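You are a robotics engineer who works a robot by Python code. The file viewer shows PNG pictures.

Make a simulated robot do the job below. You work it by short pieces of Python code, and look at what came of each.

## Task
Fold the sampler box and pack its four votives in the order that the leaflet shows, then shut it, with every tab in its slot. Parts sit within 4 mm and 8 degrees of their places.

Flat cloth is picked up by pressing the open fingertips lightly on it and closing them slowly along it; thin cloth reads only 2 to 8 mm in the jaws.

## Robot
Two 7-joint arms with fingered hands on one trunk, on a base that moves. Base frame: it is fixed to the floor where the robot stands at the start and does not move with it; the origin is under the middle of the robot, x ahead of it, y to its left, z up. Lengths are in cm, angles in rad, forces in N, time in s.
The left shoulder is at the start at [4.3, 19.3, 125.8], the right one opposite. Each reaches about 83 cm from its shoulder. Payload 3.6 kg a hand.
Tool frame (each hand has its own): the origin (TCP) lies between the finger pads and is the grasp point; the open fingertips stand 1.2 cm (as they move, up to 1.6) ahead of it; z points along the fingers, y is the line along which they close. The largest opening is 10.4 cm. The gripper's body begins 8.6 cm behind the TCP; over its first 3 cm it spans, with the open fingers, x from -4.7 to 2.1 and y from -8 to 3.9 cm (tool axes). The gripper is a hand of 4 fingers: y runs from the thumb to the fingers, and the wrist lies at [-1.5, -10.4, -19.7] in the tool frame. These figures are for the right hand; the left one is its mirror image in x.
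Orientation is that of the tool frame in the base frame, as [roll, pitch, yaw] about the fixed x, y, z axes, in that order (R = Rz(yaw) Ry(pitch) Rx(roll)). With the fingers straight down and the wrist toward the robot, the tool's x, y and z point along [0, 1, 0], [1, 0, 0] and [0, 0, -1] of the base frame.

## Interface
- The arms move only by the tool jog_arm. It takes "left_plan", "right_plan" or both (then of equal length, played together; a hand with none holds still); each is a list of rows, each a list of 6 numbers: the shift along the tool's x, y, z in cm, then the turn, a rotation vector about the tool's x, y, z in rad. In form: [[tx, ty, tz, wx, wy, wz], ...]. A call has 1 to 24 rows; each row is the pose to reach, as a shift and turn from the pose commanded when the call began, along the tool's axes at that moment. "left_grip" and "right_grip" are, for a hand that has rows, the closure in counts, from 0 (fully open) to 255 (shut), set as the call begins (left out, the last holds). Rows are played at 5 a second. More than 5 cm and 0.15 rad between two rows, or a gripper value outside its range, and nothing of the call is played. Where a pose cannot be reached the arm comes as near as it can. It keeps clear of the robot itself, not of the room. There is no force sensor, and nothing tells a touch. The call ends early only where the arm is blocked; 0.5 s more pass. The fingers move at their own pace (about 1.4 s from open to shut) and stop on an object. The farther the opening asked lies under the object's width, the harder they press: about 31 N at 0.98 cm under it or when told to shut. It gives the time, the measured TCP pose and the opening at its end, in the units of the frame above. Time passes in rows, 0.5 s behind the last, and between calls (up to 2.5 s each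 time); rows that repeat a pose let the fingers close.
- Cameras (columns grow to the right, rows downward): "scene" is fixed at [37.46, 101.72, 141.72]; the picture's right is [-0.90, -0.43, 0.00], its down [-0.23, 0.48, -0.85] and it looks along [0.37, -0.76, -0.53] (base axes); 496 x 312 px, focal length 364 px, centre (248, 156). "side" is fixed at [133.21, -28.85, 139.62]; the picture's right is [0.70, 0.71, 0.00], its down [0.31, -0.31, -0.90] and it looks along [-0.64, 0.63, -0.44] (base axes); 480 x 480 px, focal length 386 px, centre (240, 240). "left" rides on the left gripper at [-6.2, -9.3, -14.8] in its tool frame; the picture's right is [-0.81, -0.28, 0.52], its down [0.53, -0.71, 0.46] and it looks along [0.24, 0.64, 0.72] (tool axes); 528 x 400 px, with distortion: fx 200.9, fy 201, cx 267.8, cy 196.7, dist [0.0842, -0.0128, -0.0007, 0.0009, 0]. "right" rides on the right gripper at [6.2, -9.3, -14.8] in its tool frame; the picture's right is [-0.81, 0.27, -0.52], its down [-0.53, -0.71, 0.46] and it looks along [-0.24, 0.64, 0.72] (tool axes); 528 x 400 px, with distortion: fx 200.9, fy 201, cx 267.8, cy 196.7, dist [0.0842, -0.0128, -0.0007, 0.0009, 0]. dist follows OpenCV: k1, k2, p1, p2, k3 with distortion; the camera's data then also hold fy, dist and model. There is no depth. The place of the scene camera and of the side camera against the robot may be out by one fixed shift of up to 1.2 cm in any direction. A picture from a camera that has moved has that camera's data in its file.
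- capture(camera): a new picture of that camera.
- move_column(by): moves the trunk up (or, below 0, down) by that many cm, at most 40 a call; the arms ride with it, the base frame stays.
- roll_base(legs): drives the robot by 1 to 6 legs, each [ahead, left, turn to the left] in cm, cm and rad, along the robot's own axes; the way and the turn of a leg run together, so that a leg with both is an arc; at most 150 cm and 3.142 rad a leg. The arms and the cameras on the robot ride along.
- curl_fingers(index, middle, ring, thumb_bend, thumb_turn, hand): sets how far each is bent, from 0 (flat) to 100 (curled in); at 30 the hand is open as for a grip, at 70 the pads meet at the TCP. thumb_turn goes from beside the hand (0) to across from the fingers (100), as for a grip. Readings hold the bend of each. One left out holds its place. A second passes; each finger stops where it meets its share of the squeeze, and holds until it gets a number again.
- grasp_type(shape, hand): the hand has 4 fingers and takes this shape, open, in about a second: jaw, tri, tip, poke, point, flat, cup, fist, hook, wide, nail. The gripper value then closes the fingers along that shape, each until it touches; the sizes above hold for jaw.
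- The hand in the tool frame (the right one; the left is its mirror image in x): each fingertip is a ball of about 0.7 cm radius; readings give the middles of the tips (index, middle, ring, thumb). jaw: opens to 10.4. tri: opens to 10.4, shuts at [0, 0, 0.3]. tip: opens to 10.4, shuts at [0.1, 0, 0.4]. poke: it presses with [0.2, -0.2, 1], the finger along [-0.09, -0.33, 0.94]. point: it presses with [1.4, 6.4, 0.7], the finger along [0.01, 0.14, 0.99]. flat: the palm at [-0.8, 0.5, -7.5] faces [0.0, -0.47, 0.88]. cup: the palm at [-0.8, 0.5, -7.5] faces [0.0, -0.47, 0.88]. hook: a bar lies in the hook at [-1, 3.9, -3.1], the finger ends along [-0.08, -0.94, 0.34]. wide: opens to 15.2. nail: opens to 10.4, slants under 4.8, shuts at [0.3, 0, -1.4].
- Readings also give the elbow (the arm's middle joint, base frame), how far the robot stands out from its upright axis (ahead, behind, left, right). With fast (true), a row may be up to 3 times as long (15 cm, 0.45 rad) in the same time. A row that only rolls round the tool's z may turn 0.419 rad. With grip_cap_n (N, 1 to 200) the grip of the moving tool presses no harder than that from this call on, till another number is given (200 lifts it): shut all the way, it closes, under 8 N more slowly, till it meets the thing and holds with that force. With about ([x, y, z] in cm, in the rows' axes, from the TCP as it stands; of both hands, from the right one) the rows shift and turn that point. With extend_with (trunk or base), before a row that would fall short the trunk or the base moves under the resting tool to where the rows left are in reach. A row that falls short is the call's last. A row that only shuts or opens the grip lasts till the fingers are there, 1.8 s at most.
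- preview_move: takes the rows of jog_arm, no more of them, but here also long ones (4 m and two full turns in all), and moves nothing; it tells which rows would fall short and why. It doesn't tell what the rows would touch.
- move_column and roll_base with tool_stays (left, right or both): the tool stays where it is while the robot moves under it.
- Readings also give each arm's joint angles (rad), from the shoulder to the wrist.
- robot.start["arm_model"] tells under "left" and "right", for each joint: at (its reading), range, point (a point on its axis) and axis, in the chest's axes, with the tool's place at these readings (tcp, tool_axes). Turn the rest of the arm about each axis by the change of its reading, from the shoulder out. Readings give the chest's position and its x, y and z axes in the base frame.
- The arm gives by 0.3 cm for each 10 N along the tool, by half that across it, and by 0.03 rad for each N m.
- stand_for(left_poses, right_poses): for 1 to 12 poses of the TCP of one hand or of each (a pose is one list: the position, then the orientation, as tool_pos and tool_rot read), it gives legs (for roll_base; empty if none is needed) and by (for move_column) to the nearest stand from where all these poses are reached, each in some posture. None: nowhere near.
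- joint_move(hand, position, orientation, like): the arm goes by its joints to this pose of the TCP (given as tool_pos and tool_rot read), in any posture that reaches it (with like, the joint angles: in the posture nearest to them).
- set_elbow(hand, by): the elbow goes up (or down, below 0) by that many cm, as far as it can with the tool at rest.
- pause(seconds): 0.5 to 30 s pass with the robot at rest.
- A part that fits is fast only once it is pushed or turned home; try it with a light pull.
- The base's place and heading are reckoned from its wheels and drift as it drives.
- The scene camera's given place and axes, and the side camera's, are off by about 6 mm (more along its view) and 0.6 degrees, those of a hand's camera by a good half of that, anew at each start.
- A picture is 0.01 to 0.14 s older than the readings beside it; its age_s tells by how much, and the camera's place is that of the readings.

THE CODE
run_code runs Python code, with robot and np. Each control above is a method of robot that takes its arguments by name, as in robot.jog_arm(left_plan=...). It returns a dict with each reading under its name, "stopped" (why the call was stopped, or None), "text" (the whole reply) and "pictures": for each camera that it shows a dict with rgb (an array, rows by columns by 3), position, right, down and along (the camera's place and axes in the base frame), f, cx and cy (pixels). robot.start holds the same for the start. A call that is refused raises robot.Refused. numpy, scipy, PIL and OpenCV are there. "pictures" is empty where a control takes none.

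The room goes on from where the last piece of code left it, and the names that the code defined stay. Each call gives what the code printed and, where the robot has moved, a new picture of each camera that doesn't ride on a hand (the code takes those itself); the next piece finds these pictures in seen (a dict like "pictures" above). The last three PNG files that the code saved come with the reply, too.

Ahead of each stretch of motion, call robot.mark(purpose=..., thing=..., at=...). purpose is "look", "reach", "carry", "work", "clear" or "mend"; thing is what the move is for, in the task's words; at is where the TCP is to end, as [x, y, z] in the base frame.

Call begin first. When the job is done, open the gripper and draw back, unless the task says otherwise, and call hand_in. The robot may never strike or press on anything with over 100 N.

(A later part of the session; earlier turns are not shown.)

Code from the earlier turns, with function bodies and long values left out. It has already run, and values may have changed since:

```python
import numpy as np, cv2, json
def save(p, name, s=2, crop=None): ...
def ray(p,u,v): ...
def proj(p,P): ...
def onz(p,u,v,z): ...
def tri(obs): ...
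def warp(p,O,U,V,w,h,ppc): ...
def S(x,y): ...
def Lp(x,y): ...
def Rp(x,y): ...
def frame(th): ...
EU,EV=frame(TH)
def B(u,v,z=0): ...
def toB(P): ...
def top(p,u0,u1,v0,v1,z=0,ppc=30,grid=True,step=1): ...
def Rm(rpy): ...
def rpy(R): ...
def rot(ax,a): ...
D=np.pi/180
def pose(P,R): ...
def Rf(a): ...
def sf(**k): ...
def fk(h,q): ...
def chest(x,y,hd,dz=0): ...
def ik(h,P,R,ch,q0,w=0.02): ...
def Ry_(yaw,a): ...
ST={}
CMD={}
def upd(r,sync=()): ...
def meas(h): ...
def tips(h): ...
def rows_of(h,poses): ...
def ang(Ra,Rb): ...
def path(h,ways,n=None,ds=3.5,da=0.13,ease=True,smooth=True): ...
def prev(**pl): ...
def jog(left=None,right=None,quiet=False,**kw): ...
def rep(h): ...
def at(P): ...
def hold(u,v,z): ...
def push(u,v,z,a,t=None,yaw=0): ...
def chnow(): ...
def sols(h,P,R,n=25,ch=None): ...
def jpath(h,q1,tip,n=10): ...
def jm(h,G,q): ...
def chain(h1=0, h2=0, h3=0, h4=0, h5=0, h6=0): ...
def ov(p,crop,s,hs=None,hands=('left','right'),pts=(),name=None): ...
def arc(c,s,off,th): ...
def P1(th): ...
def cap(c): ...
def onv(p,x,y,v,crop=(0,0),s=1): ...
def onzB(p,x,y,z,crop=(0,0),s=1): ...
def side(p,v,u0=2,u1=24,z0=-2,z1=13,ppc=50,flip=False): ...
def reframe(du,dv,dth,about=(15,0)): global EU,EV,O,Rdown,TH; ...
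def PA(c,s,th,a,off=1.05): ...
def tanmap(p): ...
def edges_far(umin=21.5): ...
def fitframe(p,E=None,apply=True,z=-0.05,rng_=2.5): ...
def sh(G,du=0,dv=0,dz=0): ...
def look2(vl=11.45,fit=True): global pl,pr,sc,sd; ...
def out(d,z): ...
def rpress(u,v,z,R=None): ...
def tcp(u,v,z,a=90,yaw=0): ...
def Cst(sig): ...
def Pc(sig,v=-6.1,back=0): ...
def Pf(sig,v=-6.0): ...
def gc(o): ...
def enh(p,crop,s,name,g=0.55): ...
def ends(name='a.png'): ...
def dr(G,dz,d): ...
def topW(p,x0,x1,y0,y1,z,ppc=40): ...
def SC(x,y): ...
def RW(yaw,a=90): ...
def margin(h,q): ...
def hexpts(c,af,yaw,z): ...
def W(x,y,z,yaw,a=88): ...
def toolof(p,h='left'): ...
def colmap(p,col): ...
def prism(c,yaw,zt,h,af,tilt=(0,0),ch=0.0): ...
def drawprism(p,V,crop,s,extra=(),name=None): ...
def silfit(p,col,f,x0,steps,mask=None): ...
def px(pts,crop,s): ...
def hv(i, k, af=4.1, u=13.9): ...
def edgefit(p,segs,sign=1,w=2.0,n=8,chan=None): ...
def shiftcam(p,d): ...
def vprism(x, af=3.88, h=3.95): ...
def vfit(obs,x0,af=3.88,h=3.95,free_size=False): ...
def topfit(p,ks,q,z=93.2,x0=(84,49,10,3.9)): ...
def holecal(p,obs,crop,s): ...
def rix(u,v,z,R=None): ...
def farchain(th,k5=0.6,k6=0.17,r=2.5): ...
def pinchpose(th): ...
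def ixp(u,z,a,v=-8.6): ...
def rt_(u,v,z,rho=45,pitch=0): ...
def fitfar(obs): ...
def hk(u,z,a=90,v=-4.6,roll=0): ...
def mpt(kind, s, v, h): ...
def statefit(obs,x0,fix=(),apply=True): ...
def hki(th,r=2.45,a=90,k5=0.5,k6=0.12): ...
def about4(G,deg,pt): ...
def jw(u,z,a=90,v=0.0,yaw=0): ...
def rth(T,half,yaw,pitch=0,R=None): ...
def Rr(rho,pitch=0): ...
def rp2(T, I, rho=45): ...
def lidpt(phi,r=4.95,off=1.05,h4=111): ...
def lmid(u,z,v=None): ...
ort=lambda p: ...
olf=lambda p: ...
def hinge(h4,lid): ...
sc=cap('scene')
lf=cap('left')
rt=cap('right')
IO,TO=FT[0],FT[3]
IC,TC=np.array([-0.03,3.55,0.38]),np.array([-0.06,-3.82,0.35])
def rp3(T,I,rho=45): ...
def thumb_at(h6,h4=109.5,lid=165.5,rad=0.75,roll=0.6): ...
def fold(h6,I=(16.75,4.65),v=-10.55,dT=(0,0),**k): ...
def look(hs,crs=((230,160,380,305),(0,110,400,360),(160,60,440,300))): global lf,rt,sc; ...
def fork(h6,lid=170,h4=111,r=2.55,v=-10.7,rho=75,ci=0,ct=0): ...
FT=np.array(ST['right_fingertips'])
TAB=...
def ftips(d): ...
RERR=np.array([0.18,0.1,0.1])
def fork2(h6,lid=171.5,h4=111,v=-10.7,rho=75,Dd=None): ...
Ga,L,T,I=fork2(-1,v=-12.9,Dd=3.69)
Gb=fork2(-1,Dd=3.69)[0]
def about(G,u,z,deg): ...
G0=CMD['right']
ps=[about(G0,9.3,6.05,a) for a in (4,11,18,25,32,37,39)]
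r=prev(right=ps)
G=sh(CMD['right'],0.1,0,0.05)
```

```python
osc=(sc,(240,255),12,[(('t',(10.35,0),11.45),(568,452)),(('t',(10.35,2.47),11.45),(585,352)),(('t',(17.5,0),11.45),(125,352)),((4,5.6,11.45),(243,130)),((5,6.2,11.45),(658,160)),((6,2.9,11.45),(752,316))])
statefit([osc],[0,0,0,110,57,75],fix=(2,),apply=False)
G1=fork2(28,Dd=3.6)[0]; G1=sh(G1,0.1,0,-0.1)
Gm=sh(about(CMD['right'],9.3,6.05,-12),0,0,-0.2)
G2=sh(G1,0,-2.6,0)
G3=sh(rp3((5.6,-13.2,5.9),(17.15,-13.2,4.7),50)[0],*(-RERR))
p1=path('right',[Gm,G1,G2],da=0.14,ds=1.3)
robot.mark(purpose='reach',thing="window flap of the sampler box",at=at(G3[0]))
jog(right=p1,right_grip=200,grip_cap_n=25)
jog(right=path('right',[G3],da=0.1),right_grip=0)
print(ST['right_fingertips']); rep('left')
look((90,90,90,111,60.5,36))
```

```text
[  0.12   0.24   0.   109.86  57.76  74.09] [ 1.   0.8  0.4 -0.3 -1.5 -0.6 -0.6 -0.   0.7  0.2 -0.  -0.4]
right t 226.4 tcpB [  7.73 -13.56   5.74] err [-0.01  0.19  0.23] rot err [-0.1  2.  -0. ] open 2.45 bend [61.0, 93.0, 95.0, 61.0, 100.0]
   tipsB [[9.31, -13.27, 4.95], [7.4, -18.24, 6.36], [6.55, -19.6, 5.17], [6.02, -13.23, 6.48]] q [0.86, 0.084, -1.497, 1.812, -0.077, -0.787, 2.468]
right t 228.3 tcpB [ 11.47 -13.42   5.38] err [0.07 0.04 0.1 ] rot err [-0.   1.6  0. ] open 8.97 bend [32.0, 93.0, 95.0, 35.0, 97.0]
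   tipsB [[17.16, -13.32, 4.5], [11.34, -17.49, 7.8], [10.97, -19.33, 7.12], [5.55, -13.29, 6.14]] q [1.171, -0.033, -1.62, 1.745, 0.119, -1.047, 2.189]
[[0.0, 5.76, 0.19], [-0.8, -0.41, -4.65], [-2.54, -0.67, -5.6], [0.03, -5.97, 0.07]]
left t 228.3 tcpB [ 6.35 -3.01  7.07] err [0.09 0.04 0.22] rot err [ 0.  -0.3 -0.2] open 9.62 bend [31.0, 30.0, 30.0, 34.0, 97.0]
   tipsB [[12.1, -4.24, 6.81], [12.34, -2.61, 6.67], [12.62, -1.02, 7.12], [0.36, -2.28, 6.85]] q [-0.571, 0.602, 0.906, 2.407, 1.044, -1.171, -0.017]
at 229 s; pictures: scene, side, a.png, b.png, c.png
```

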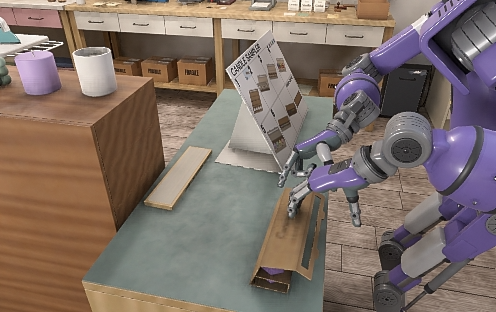

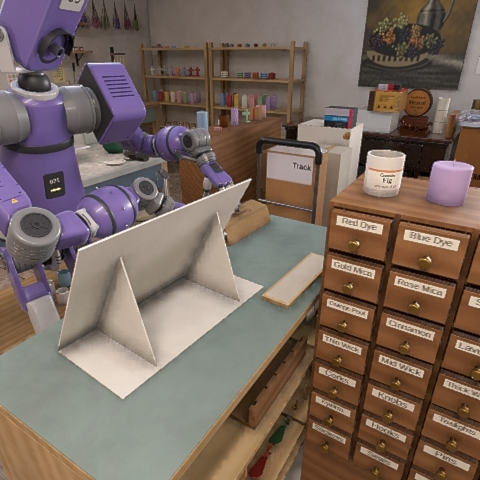

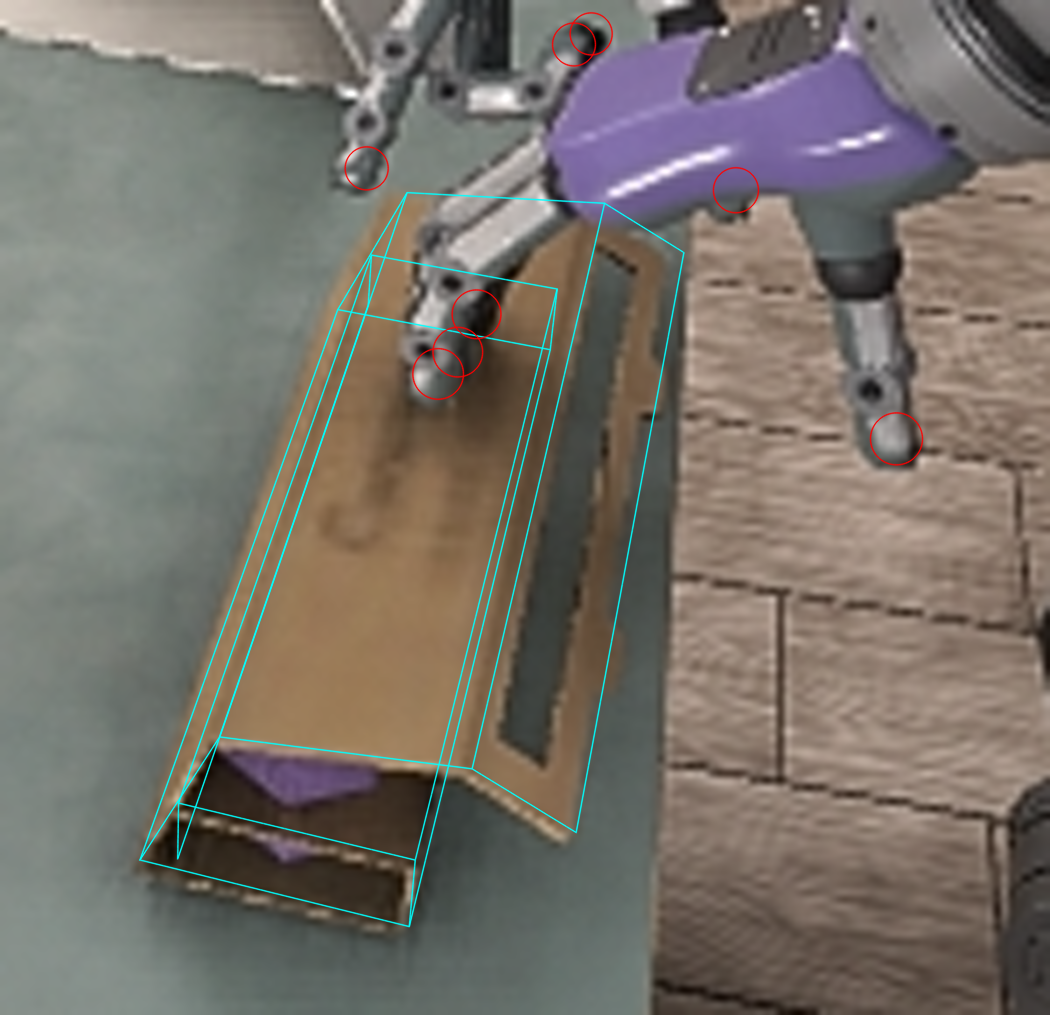

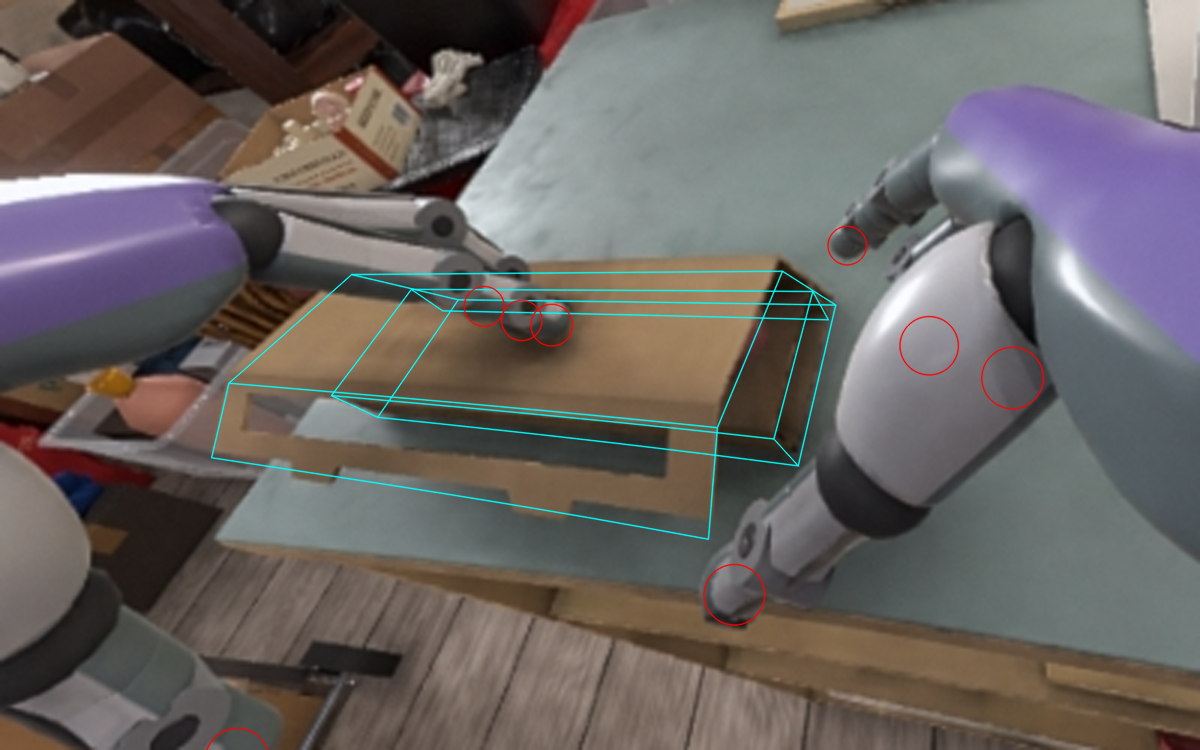

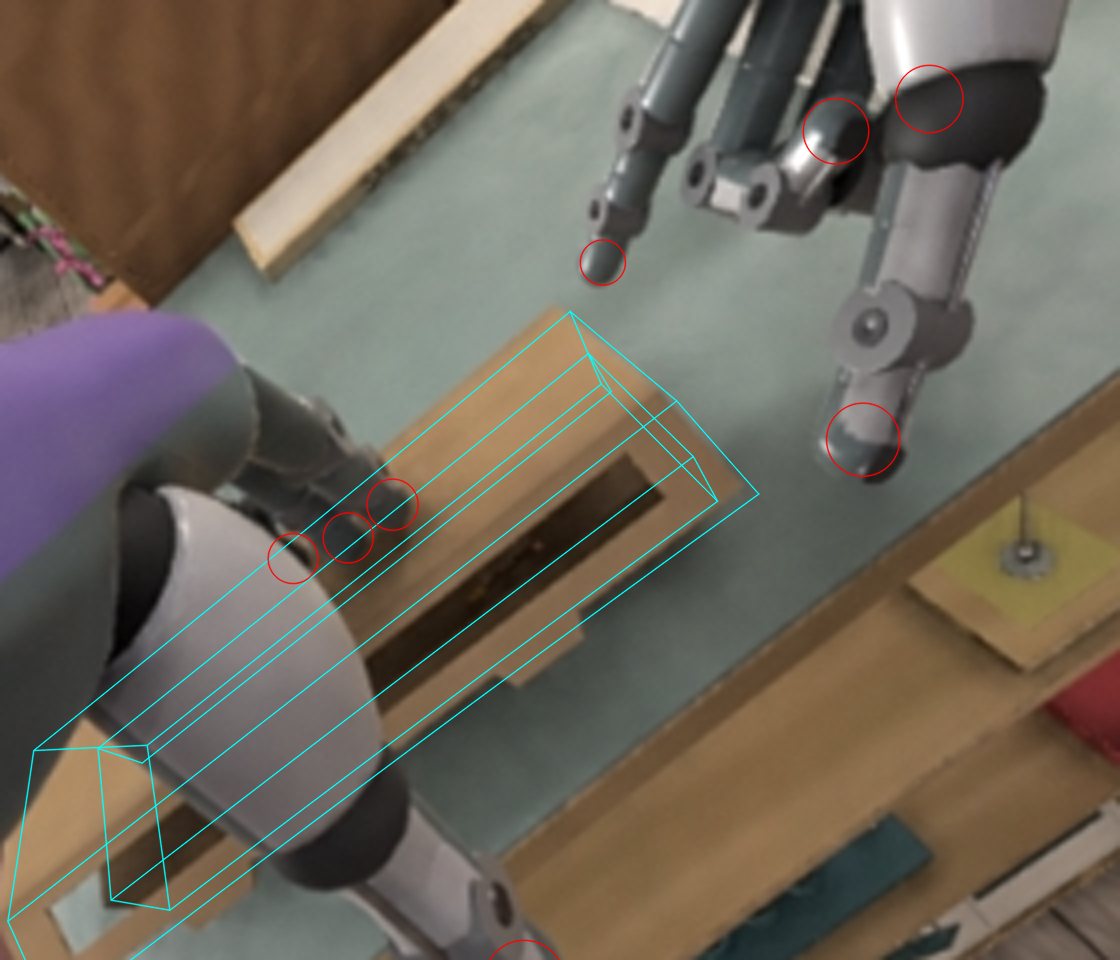

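```python
CMD['right']=meas('right')
rts=shiftcam(rt,(0,0.25,0)); lfs=shiftcam(lf,(-0.15,0,-0.35))
o1=(rts,(0,110),3,[((4,5.6,-11.45),(779,255)),((5,6.2,-11.45),(716,402)),((6,2.9,-11.45),(707,519)),((6,0.35,-9.9),(668,427)),((6,2.05,-9.9),(665,477)),(('t',(17.5,0),-11.45),(832,293)),((6,0.35,9.9),(246,392)),((6,2.05,9.9),(240,430))])
o2=(lfs,(160,60),4,[((4,5.6,-11.45),(557,304)),((6,2.9,-11.45),(744,487)),((6,0.35,-9.9),(627,452)),((6,2.05,-9.9),(664,496))])
o3=(sc,(230,160),7,[((4,5.6,-11.45),(390,187)),((6,2.9,11.45),(566,843)),((4,5.6,11.45),(212,742)),((6,0.35,9.9),(497,737)),((6,2.05,9.9),(545,768)),((6,0.35,-9.9),(594,240)),((6,2.05,-9.9),(637,268)),(('t',(17.5,0),11.45),(140,870)),(('t',(10.35,0),11.45),(402,933))])
x=statefit([o1,o2,o3],[0,0,0,110,60,38])
print(np.round(chain(90,90,90,*x[3:6]),2)); rep('right'); rep('left')
ov(sc,(230,160,380,305),7,hs=(90,90,90,*x[3:6]),name='a.png')
ov(shiftcam(rt,(0,0.25,0)),(50,170,320,330),4,hs=(90,90,90,*x[3:6]),name='b.png')
enh(rt,(200,180,300,300),8,'c.png',0.5)
```

```text
[  0.25   0.23   0.92 110.61  60.9   36.16] [-0.2  1.6  0.3  2.9  0.9  0.1  0.8 -2.5  0.1  1.2 -0.4  1.   1.4 -0.6
  0.3  1.5 -0.5  1.4 -0.9 -0.6 -2.6 -1.4 -0.6  0.7  0.   1.   0.6 -1.2
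  0.   0.2 -1.2 -1.   0.5 -0.3 -0.4 -0.2  0.2 -0.  -0.9 -0.3  1.2 -0. ]
[[16.5   0.4 ]
 [16.5   2.5 ]
 [10.5   2.5 ]
 [10.5   0.  ]
 [17.5   0.  ]
 [15.53  5.24]
 [ 9.4   6.16]
 [ 6.83  4.81]]
right t 228.3 tcpB [ 10.99 -13.61   5.38] err [0. 0. 0.] rot err [0. 0. 0.] open 8.97 bend [32.0, 93.0, 95.0, 35.0, 97.0]
   tipsB [[16.69, -13.6, 4.5], [10.8, -17.68, 7.8], [10.4, -19.52, 7.12], [5.08, -13.39, 6.14]] q [1.171, -0.033, -1.62, 1.745, 0.119, -1.047, 2.189]
left t 228.3 tcpB [ 6.05 -3.13  7.07] err [0.09 0.04 0.22] rot err [ 0.  -0.3 -0.2] open 9.62 bend [31.0, 30.0, 30.0, 34.0, 97.0]
   tipsB [[11.78, -4.44, 6.81], [12.04, -2.82, 6.67], [12.35, -1.23, 7.12], [0.07, -2.29, 6.85]] q [-0.571, 0.602, 0.906, 2.407, 1.044, -1.171, -0.017]
at 229 s; pictures: a.png, b.png, c.png
```

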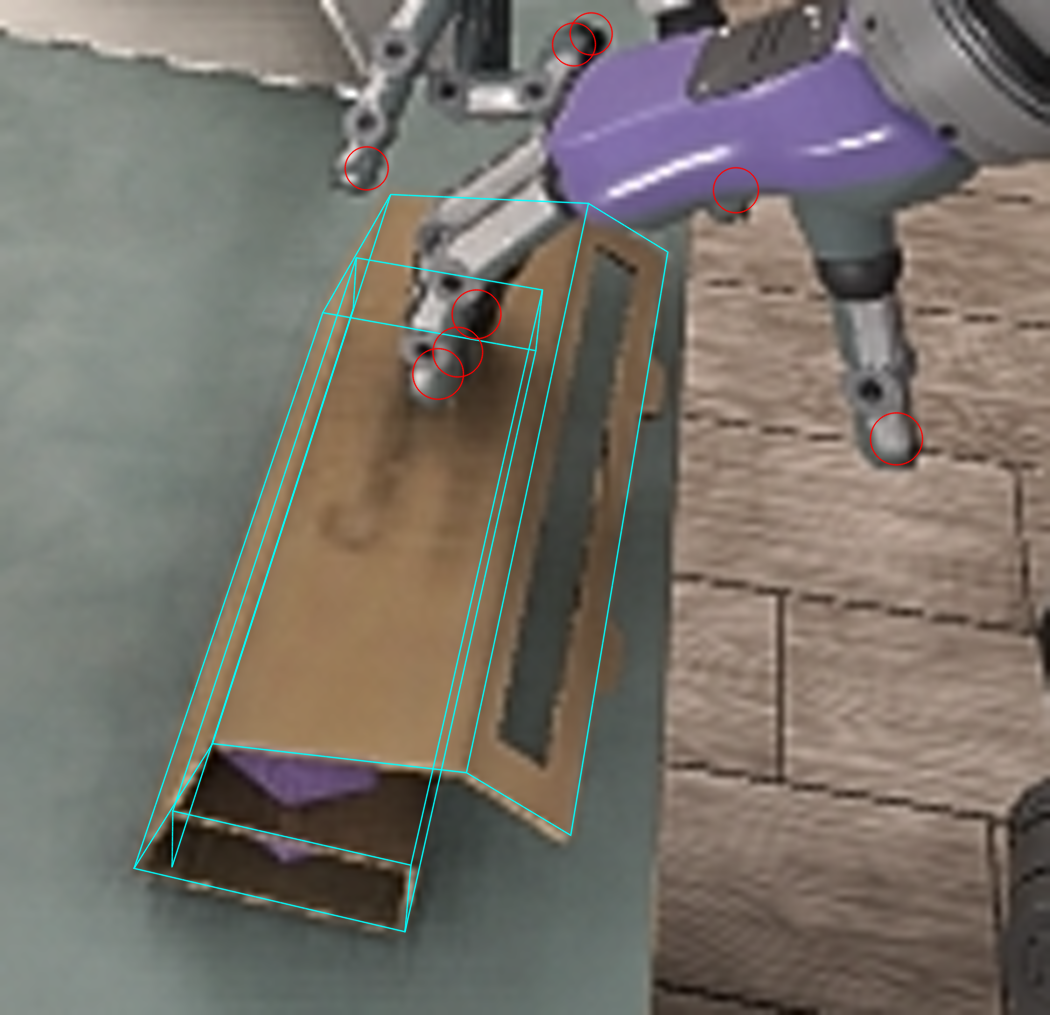

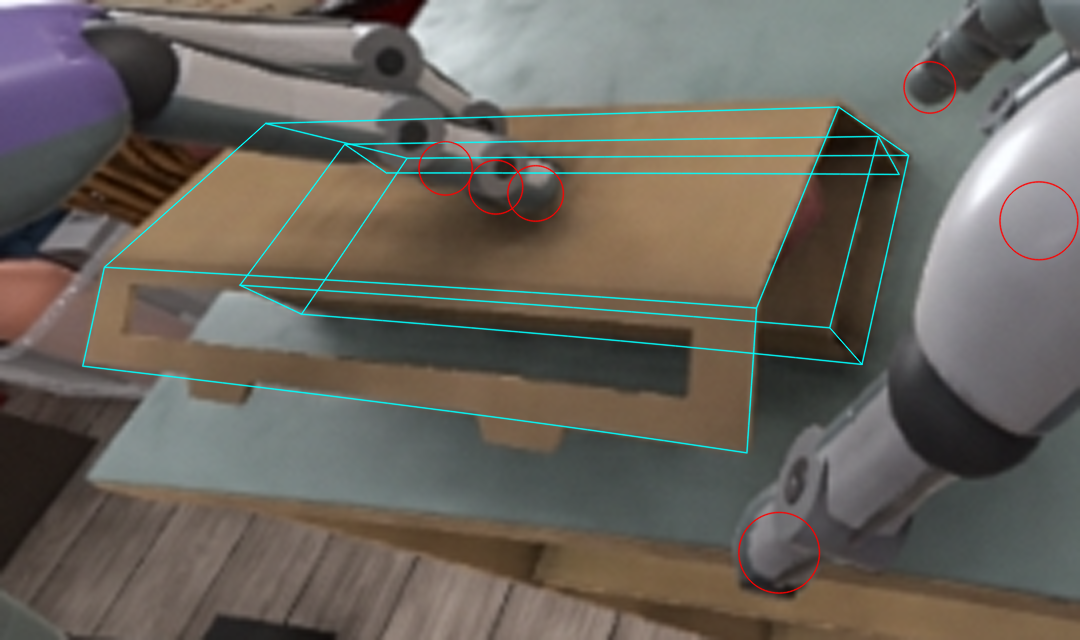

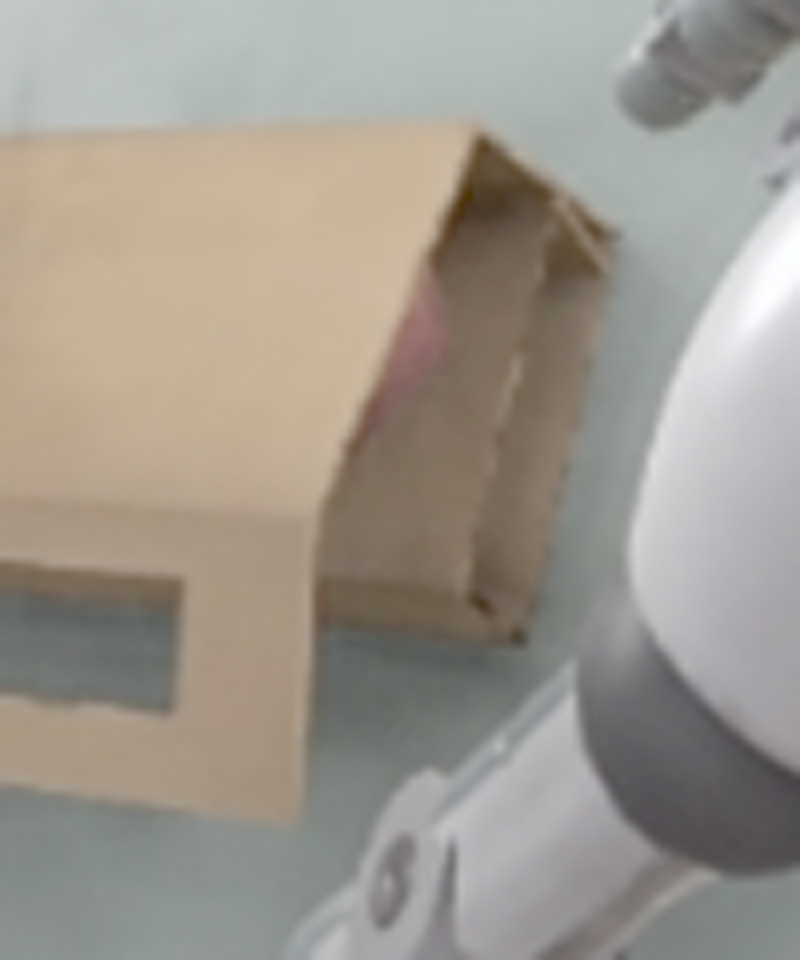

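```python
RERR=np.array([0.0,0.0,0.0])
vv=-10.6
Ga=rp3((6.95,-12.9,6.55),(17.0,-12.9,4.9),48)[0]
Gb=rp3((6.95,vv,6.45),(17.0,vv,4.85),48)[0]
Gc=rp3((6.64,vv,5.7),(16.72,vv,4.6),48)[0]
Gd=rp3((6.58,vv,4.2),(16.7,vv,4.5),48)[0]
robot.mark(purpose='reach',thing="window flap of the sampler box",at=at(Gb[0]))
jog(right=path('right',[Ga,Gb],n=6),right_grip=42,grip_cap_n=15)
print(ST['right_fingertips'])
tb=[toB(t) for t in tips('right')]
eT=tb[3]-np.array([6.95,vv,6.45]); eI=tb[0]-np.array([17.0,vv,4.85]); print(eT,eI)
if max(np.abs(eT).max(),np.abs(eI).max())<0.45:
    e=(eT+eI)/2
    robot.mark(purpose='work',thing="window flap of the sampler box",at=at(Gd[0]))
    pr=path('right',[sh(Gc,*-e),sh(Gd,*-e)],n=6)
    L0=CMD['left']
    jog(right=pr,left=[L0,L0,L0,sh(L0,0,0,0.06),sh(L0,0,0,0.13),sh(L0,0,0,0.13)])
look((90,90,90,110.6,69,40),crs=((230,160,380,305),(0,110,400,360),(160,60,440,300)))
```

```text
right t 230.5 tcpB [ 12.1  -10.74   5.64] err [-0.    0.12 -0.22] rot err [-0.1  0.3 -0.1] open 8.58 bend [36.0, 93.0, 95.0, 37.0, 98.0]
   tipsB [[17.01, -10.45, 4.64], [12.06, -14.84, 8.08], [11.59, -16.53, 7.6], [7.0, -10.44, 6.24]] q [1.222, -0.14, -1.609, 1.616, 0.216, -1.04, 2.143]
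[[0.05, 5.0, 0.43], [-0.97, -0.35, -4.66], [-2.51, -0.72, -5.56], [0.02, -5.14, 0.28]]
[ 0.05  0.16 -0.21] [ 0.01  0.15 -0.21]
left t 232.4 tcpB [ 6.04 -3.06  7.07] err [0.08 0.1  0.09] rot err [ 0.2 -0.2 -0.2] open 9.62 bend [31.0, 30.0, 30.0, 34.0, 97.0]
   tipsB [[11.77, -4.37, 6.79], [12.03, -2.75, 6.66], [12.34, -1.17, 7.11], [0.06, -2.23, 6.86]] q [-0.571, 0.606, 0.906, 2.407, 1.044, -1.176, -0.016]
right t 232.4 tcpB [ 11.84 -10.94   4.67] err [ 0.14  0.06 -0.13] rot err [-0.   0.1 -0. ] open 8.58 bend [36.0, 93.0, 95.0, 37.0, 98.0]
   tipsB [[16.85, -10.65, 4.62], [11.35, -15.05, 7.05], [10.98, -16.75, 6.49], [6.66, -10.68, 4.28]] q [1.058, -0.122, -1.59, 1.627, -0.087, -1.028, 2.066]
at 233 s; pictures: scene, side, a.png, b.png, c.png
```

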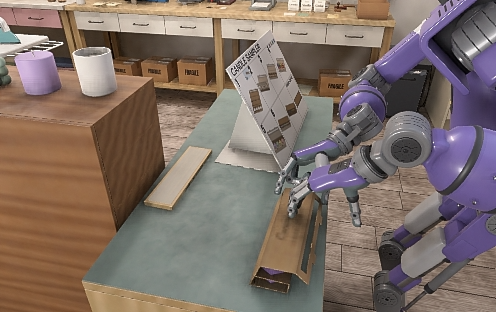

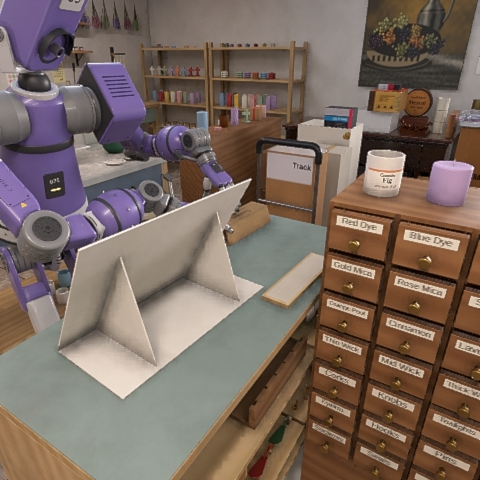

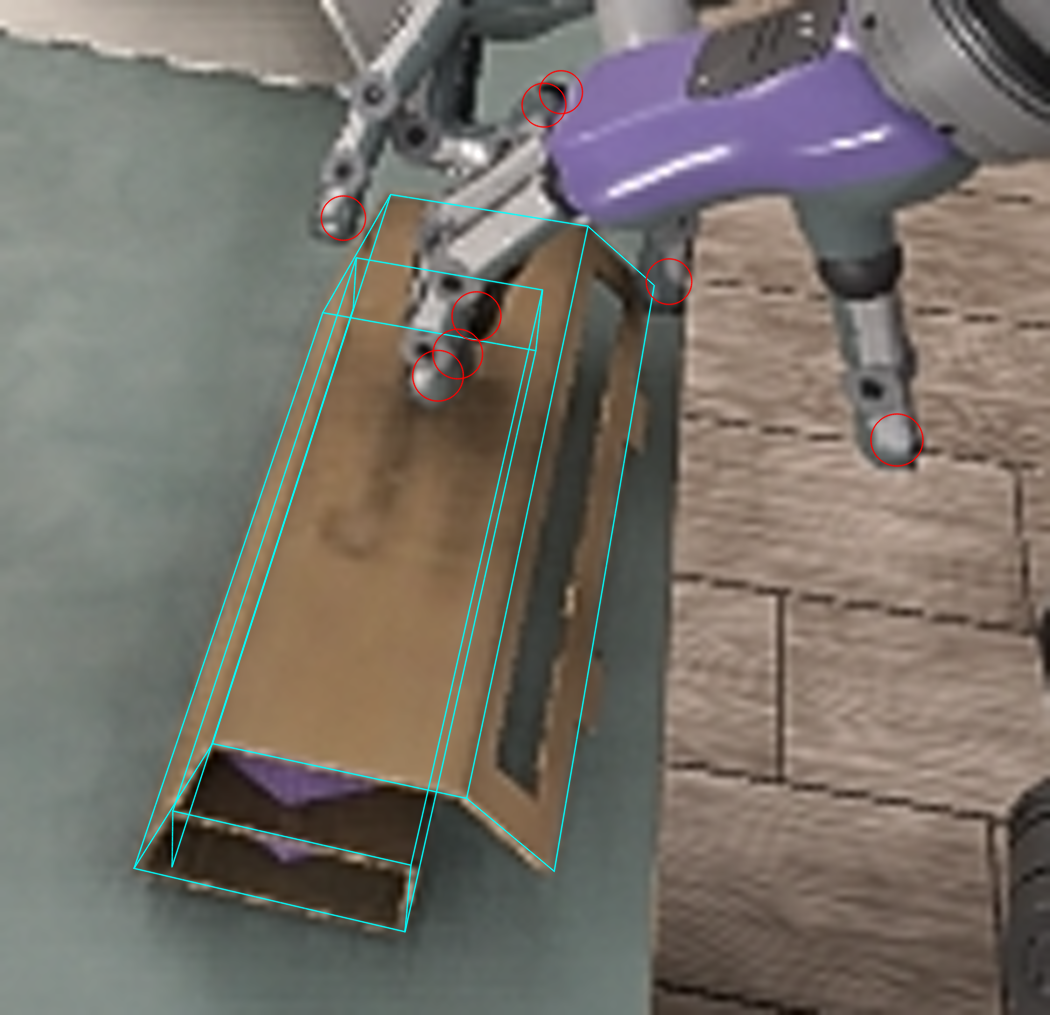

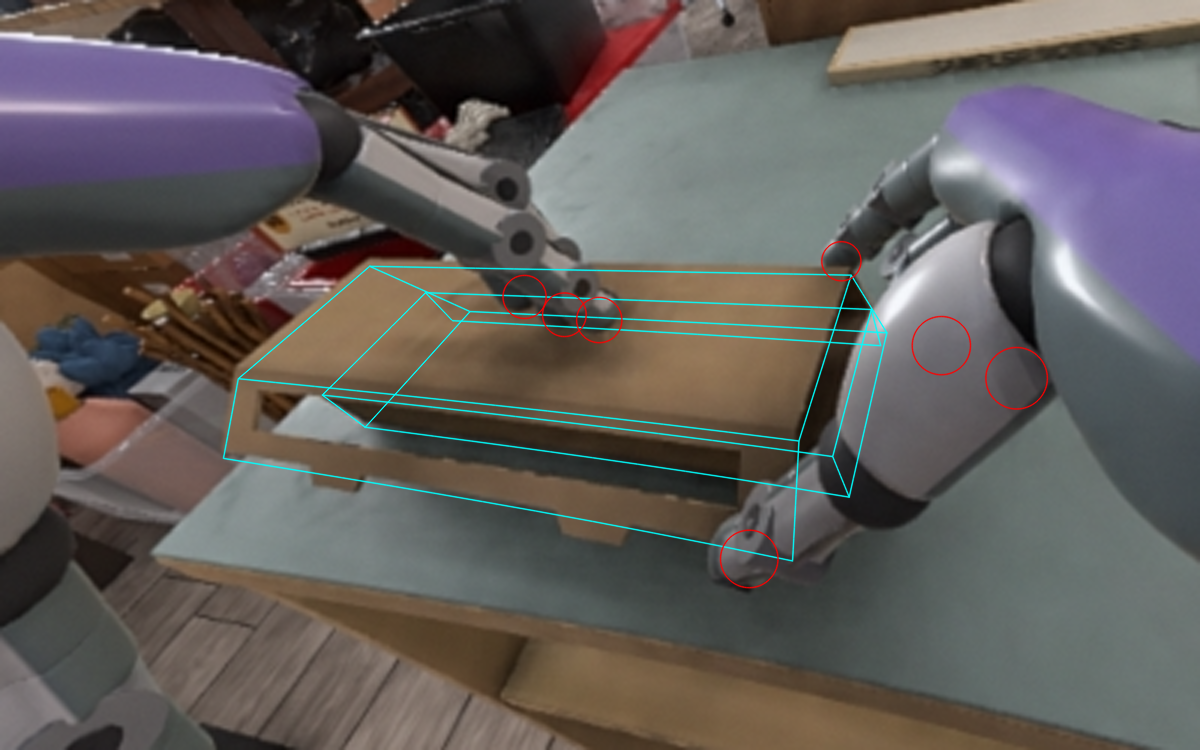

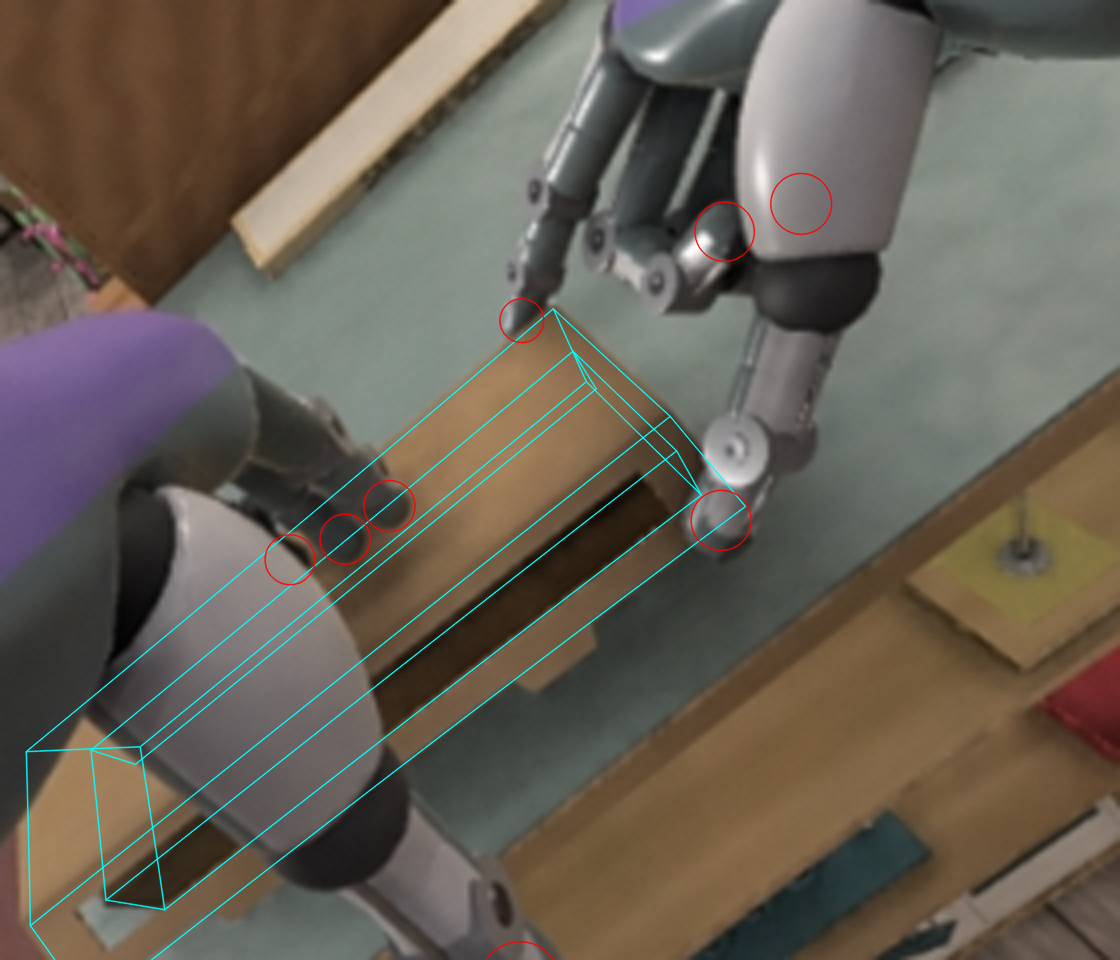

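```python
robot.mark(purpose='work',thing="window flap of the sampler box",at=at(CMD['right'][0]))
r=upd(robot.curl_fingers(thumb_bend=52,hand='right')); print(r['text'][:600])
rep('right'); print(ST['right_fingertips']); rep('left')
look((90,90,90,110.6,60,90))
```

```text
time: 233.9
left_tool_pos: [47.01, 46.61, 95.04]
left_tool_rot: [3.139, -0.004, 1.615]
left_opening: 9.62
left_shape: jaw
left_bend: [31.0, 30.0, 30.0, 34.0, 97.0]
left_fingertips: [[-0.57, 5.85, 0.29], [1.07, 5.9, 0.43], [2.68, 6.01, -0.01], [0.06, -6.04, 0.19]]
left_joint angles: [-0.571, 0.606, 0.906, 2.407, 1.044, -1.176, -0.016]
left_elbow: [8.53, 43.74, 109.05]
right_tool_pos: [54.02, 39.84, 92.6]
right_tool_rot: [3.082, -0.837, 1.775]
right_opening: 8.0
right_shape: fingers
right_bend: [36.0, 93.0, 95.0, 42.0, 99.0]
right_fingertips: [[-0.03, 5.12, 0.36], [-0.97, -0.35, -4.66], [-2.51, 
right t 233.9 tcpB [ 11.79 -10.94   4.62] err [ 0.09  0.07 -0.18] rot err [-0.   0.1 -0. ] open 8.0 bend [36.0, 93.0, 95.0, 42.0, 99.0]
   tipsB [[16.92, -10.75, 4.56], [11.3, -15.04, 7.0], [10.93, -16.74, 6.44], [7.47, -10.61, 4.29]] q [1.058, -0.122, -1.59, 1.627, -0.089, -1.028, 2.066]
[[-0.03, 5.12, 0.36], [-0.97, -0.35, -4.66], [-2.51, -0.72, -5.56], [0.07, -4.34, 0.31]]
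left t 233.9 tcpB [ 6.05 -3.06  7.06] err [0.09 0.1  0.08] rot err [ 0.2 -0.2 -0.2] open 9.62 bend [31.0, 30.0, 30.0, 34.0, 97.0]
   tipsB [[11.78, -4.38, 6.78], [12.04, -2.76, 6.65], [12.35, -1.17, 7.1], [0.07, -2.23, 6.85]] q [-0.571, 0.606, 0.906, 2.407, 1.044, -1.176, -0.016]
at 234 s; pictures: scene, side, a.png, b.png, c.png
```

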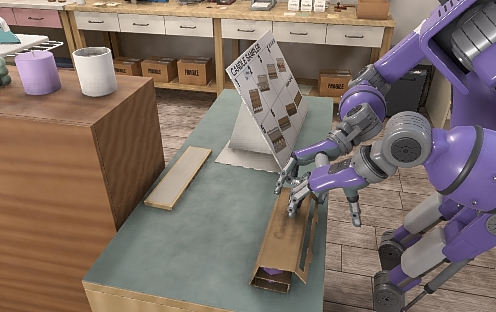

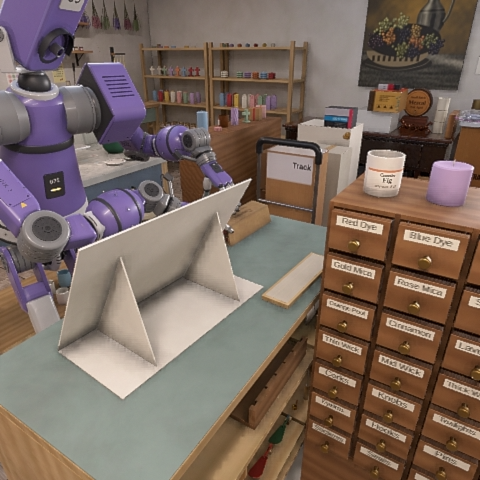

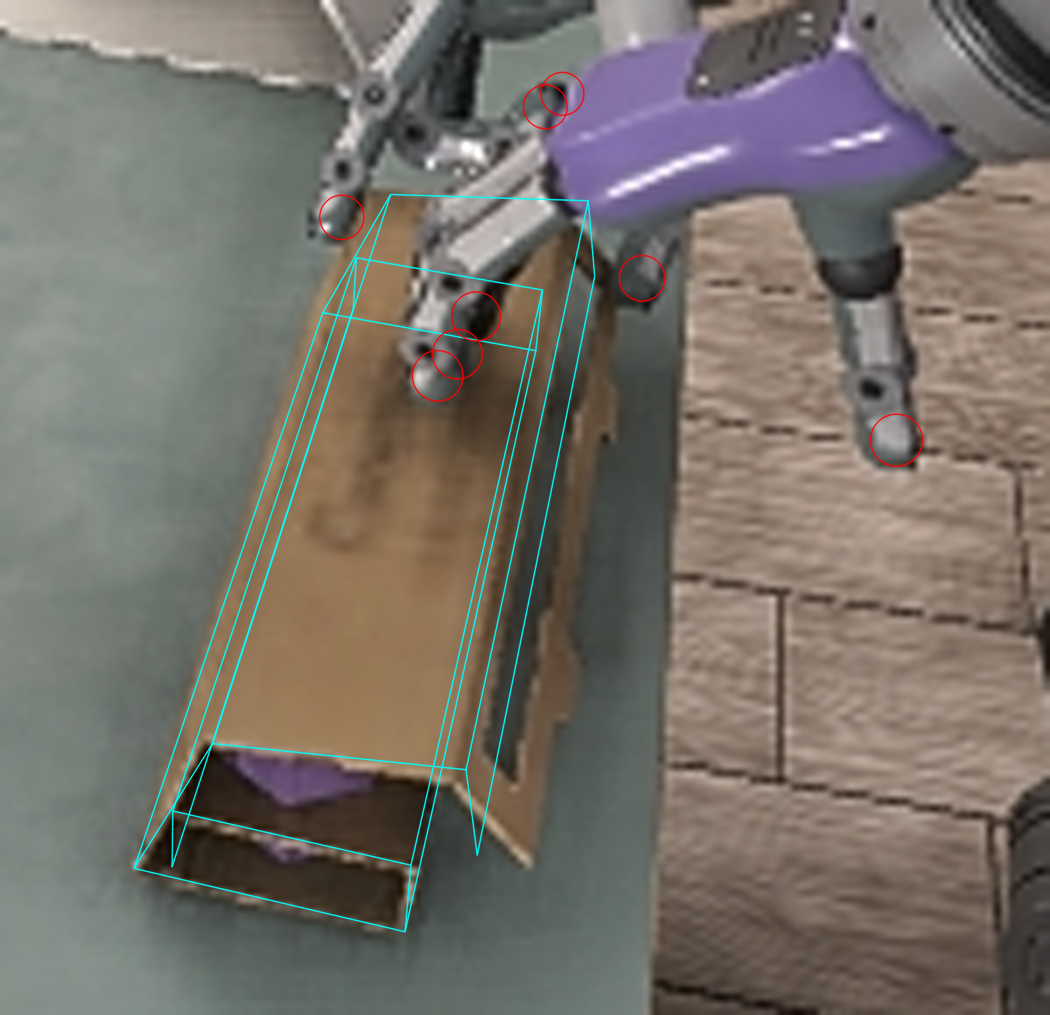

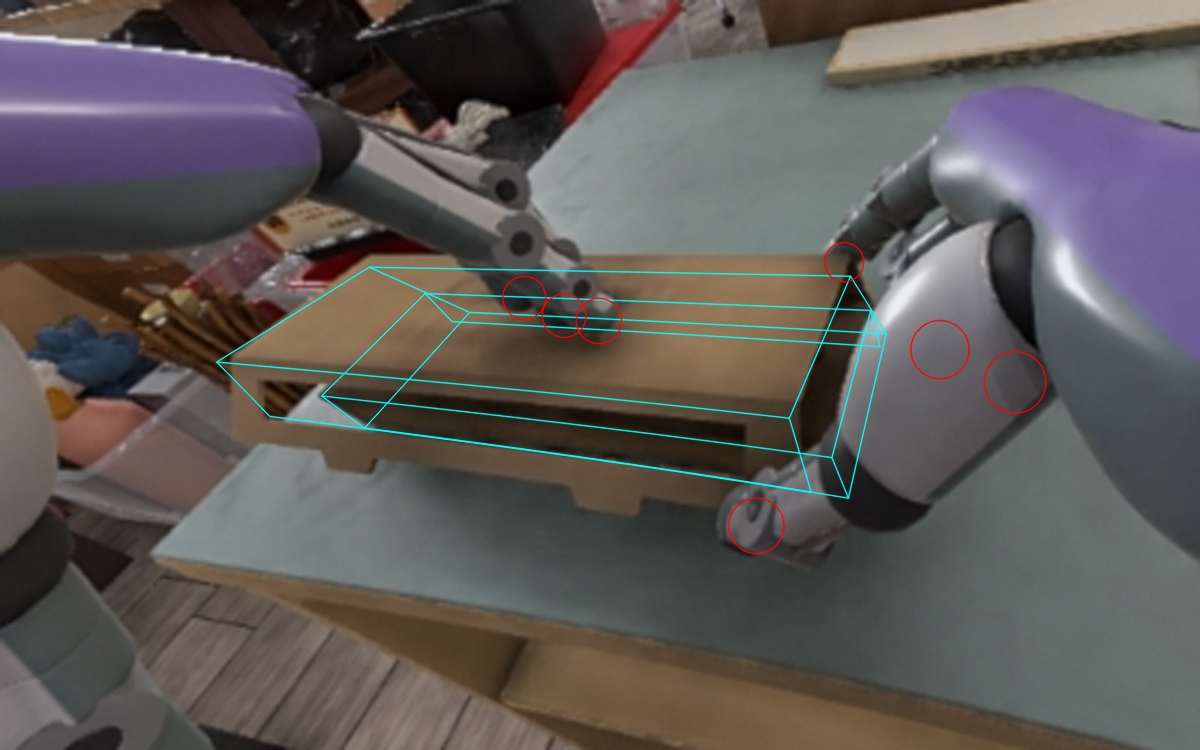

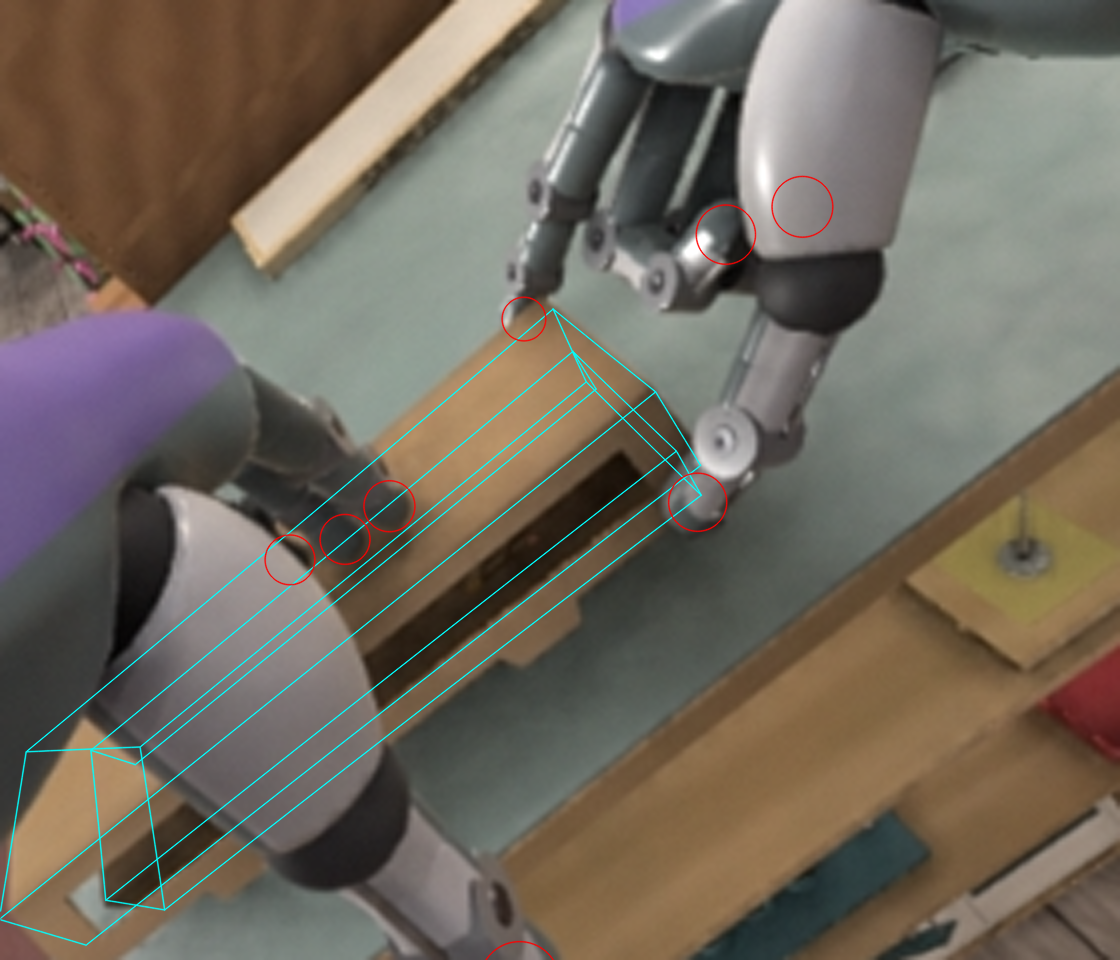

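```python
r=robot.capture(camera='right'); print([k for k in r.keys()]); print(r.get('time'),r.get('right_bend'),r.get('right_fingertips'))
look((90,90,90,108,66,57))
```

```text
['stopped', 'text', 'taken', 'pictures']
None None None
at 237 s; pictures: a.png, b.png, c.png
```

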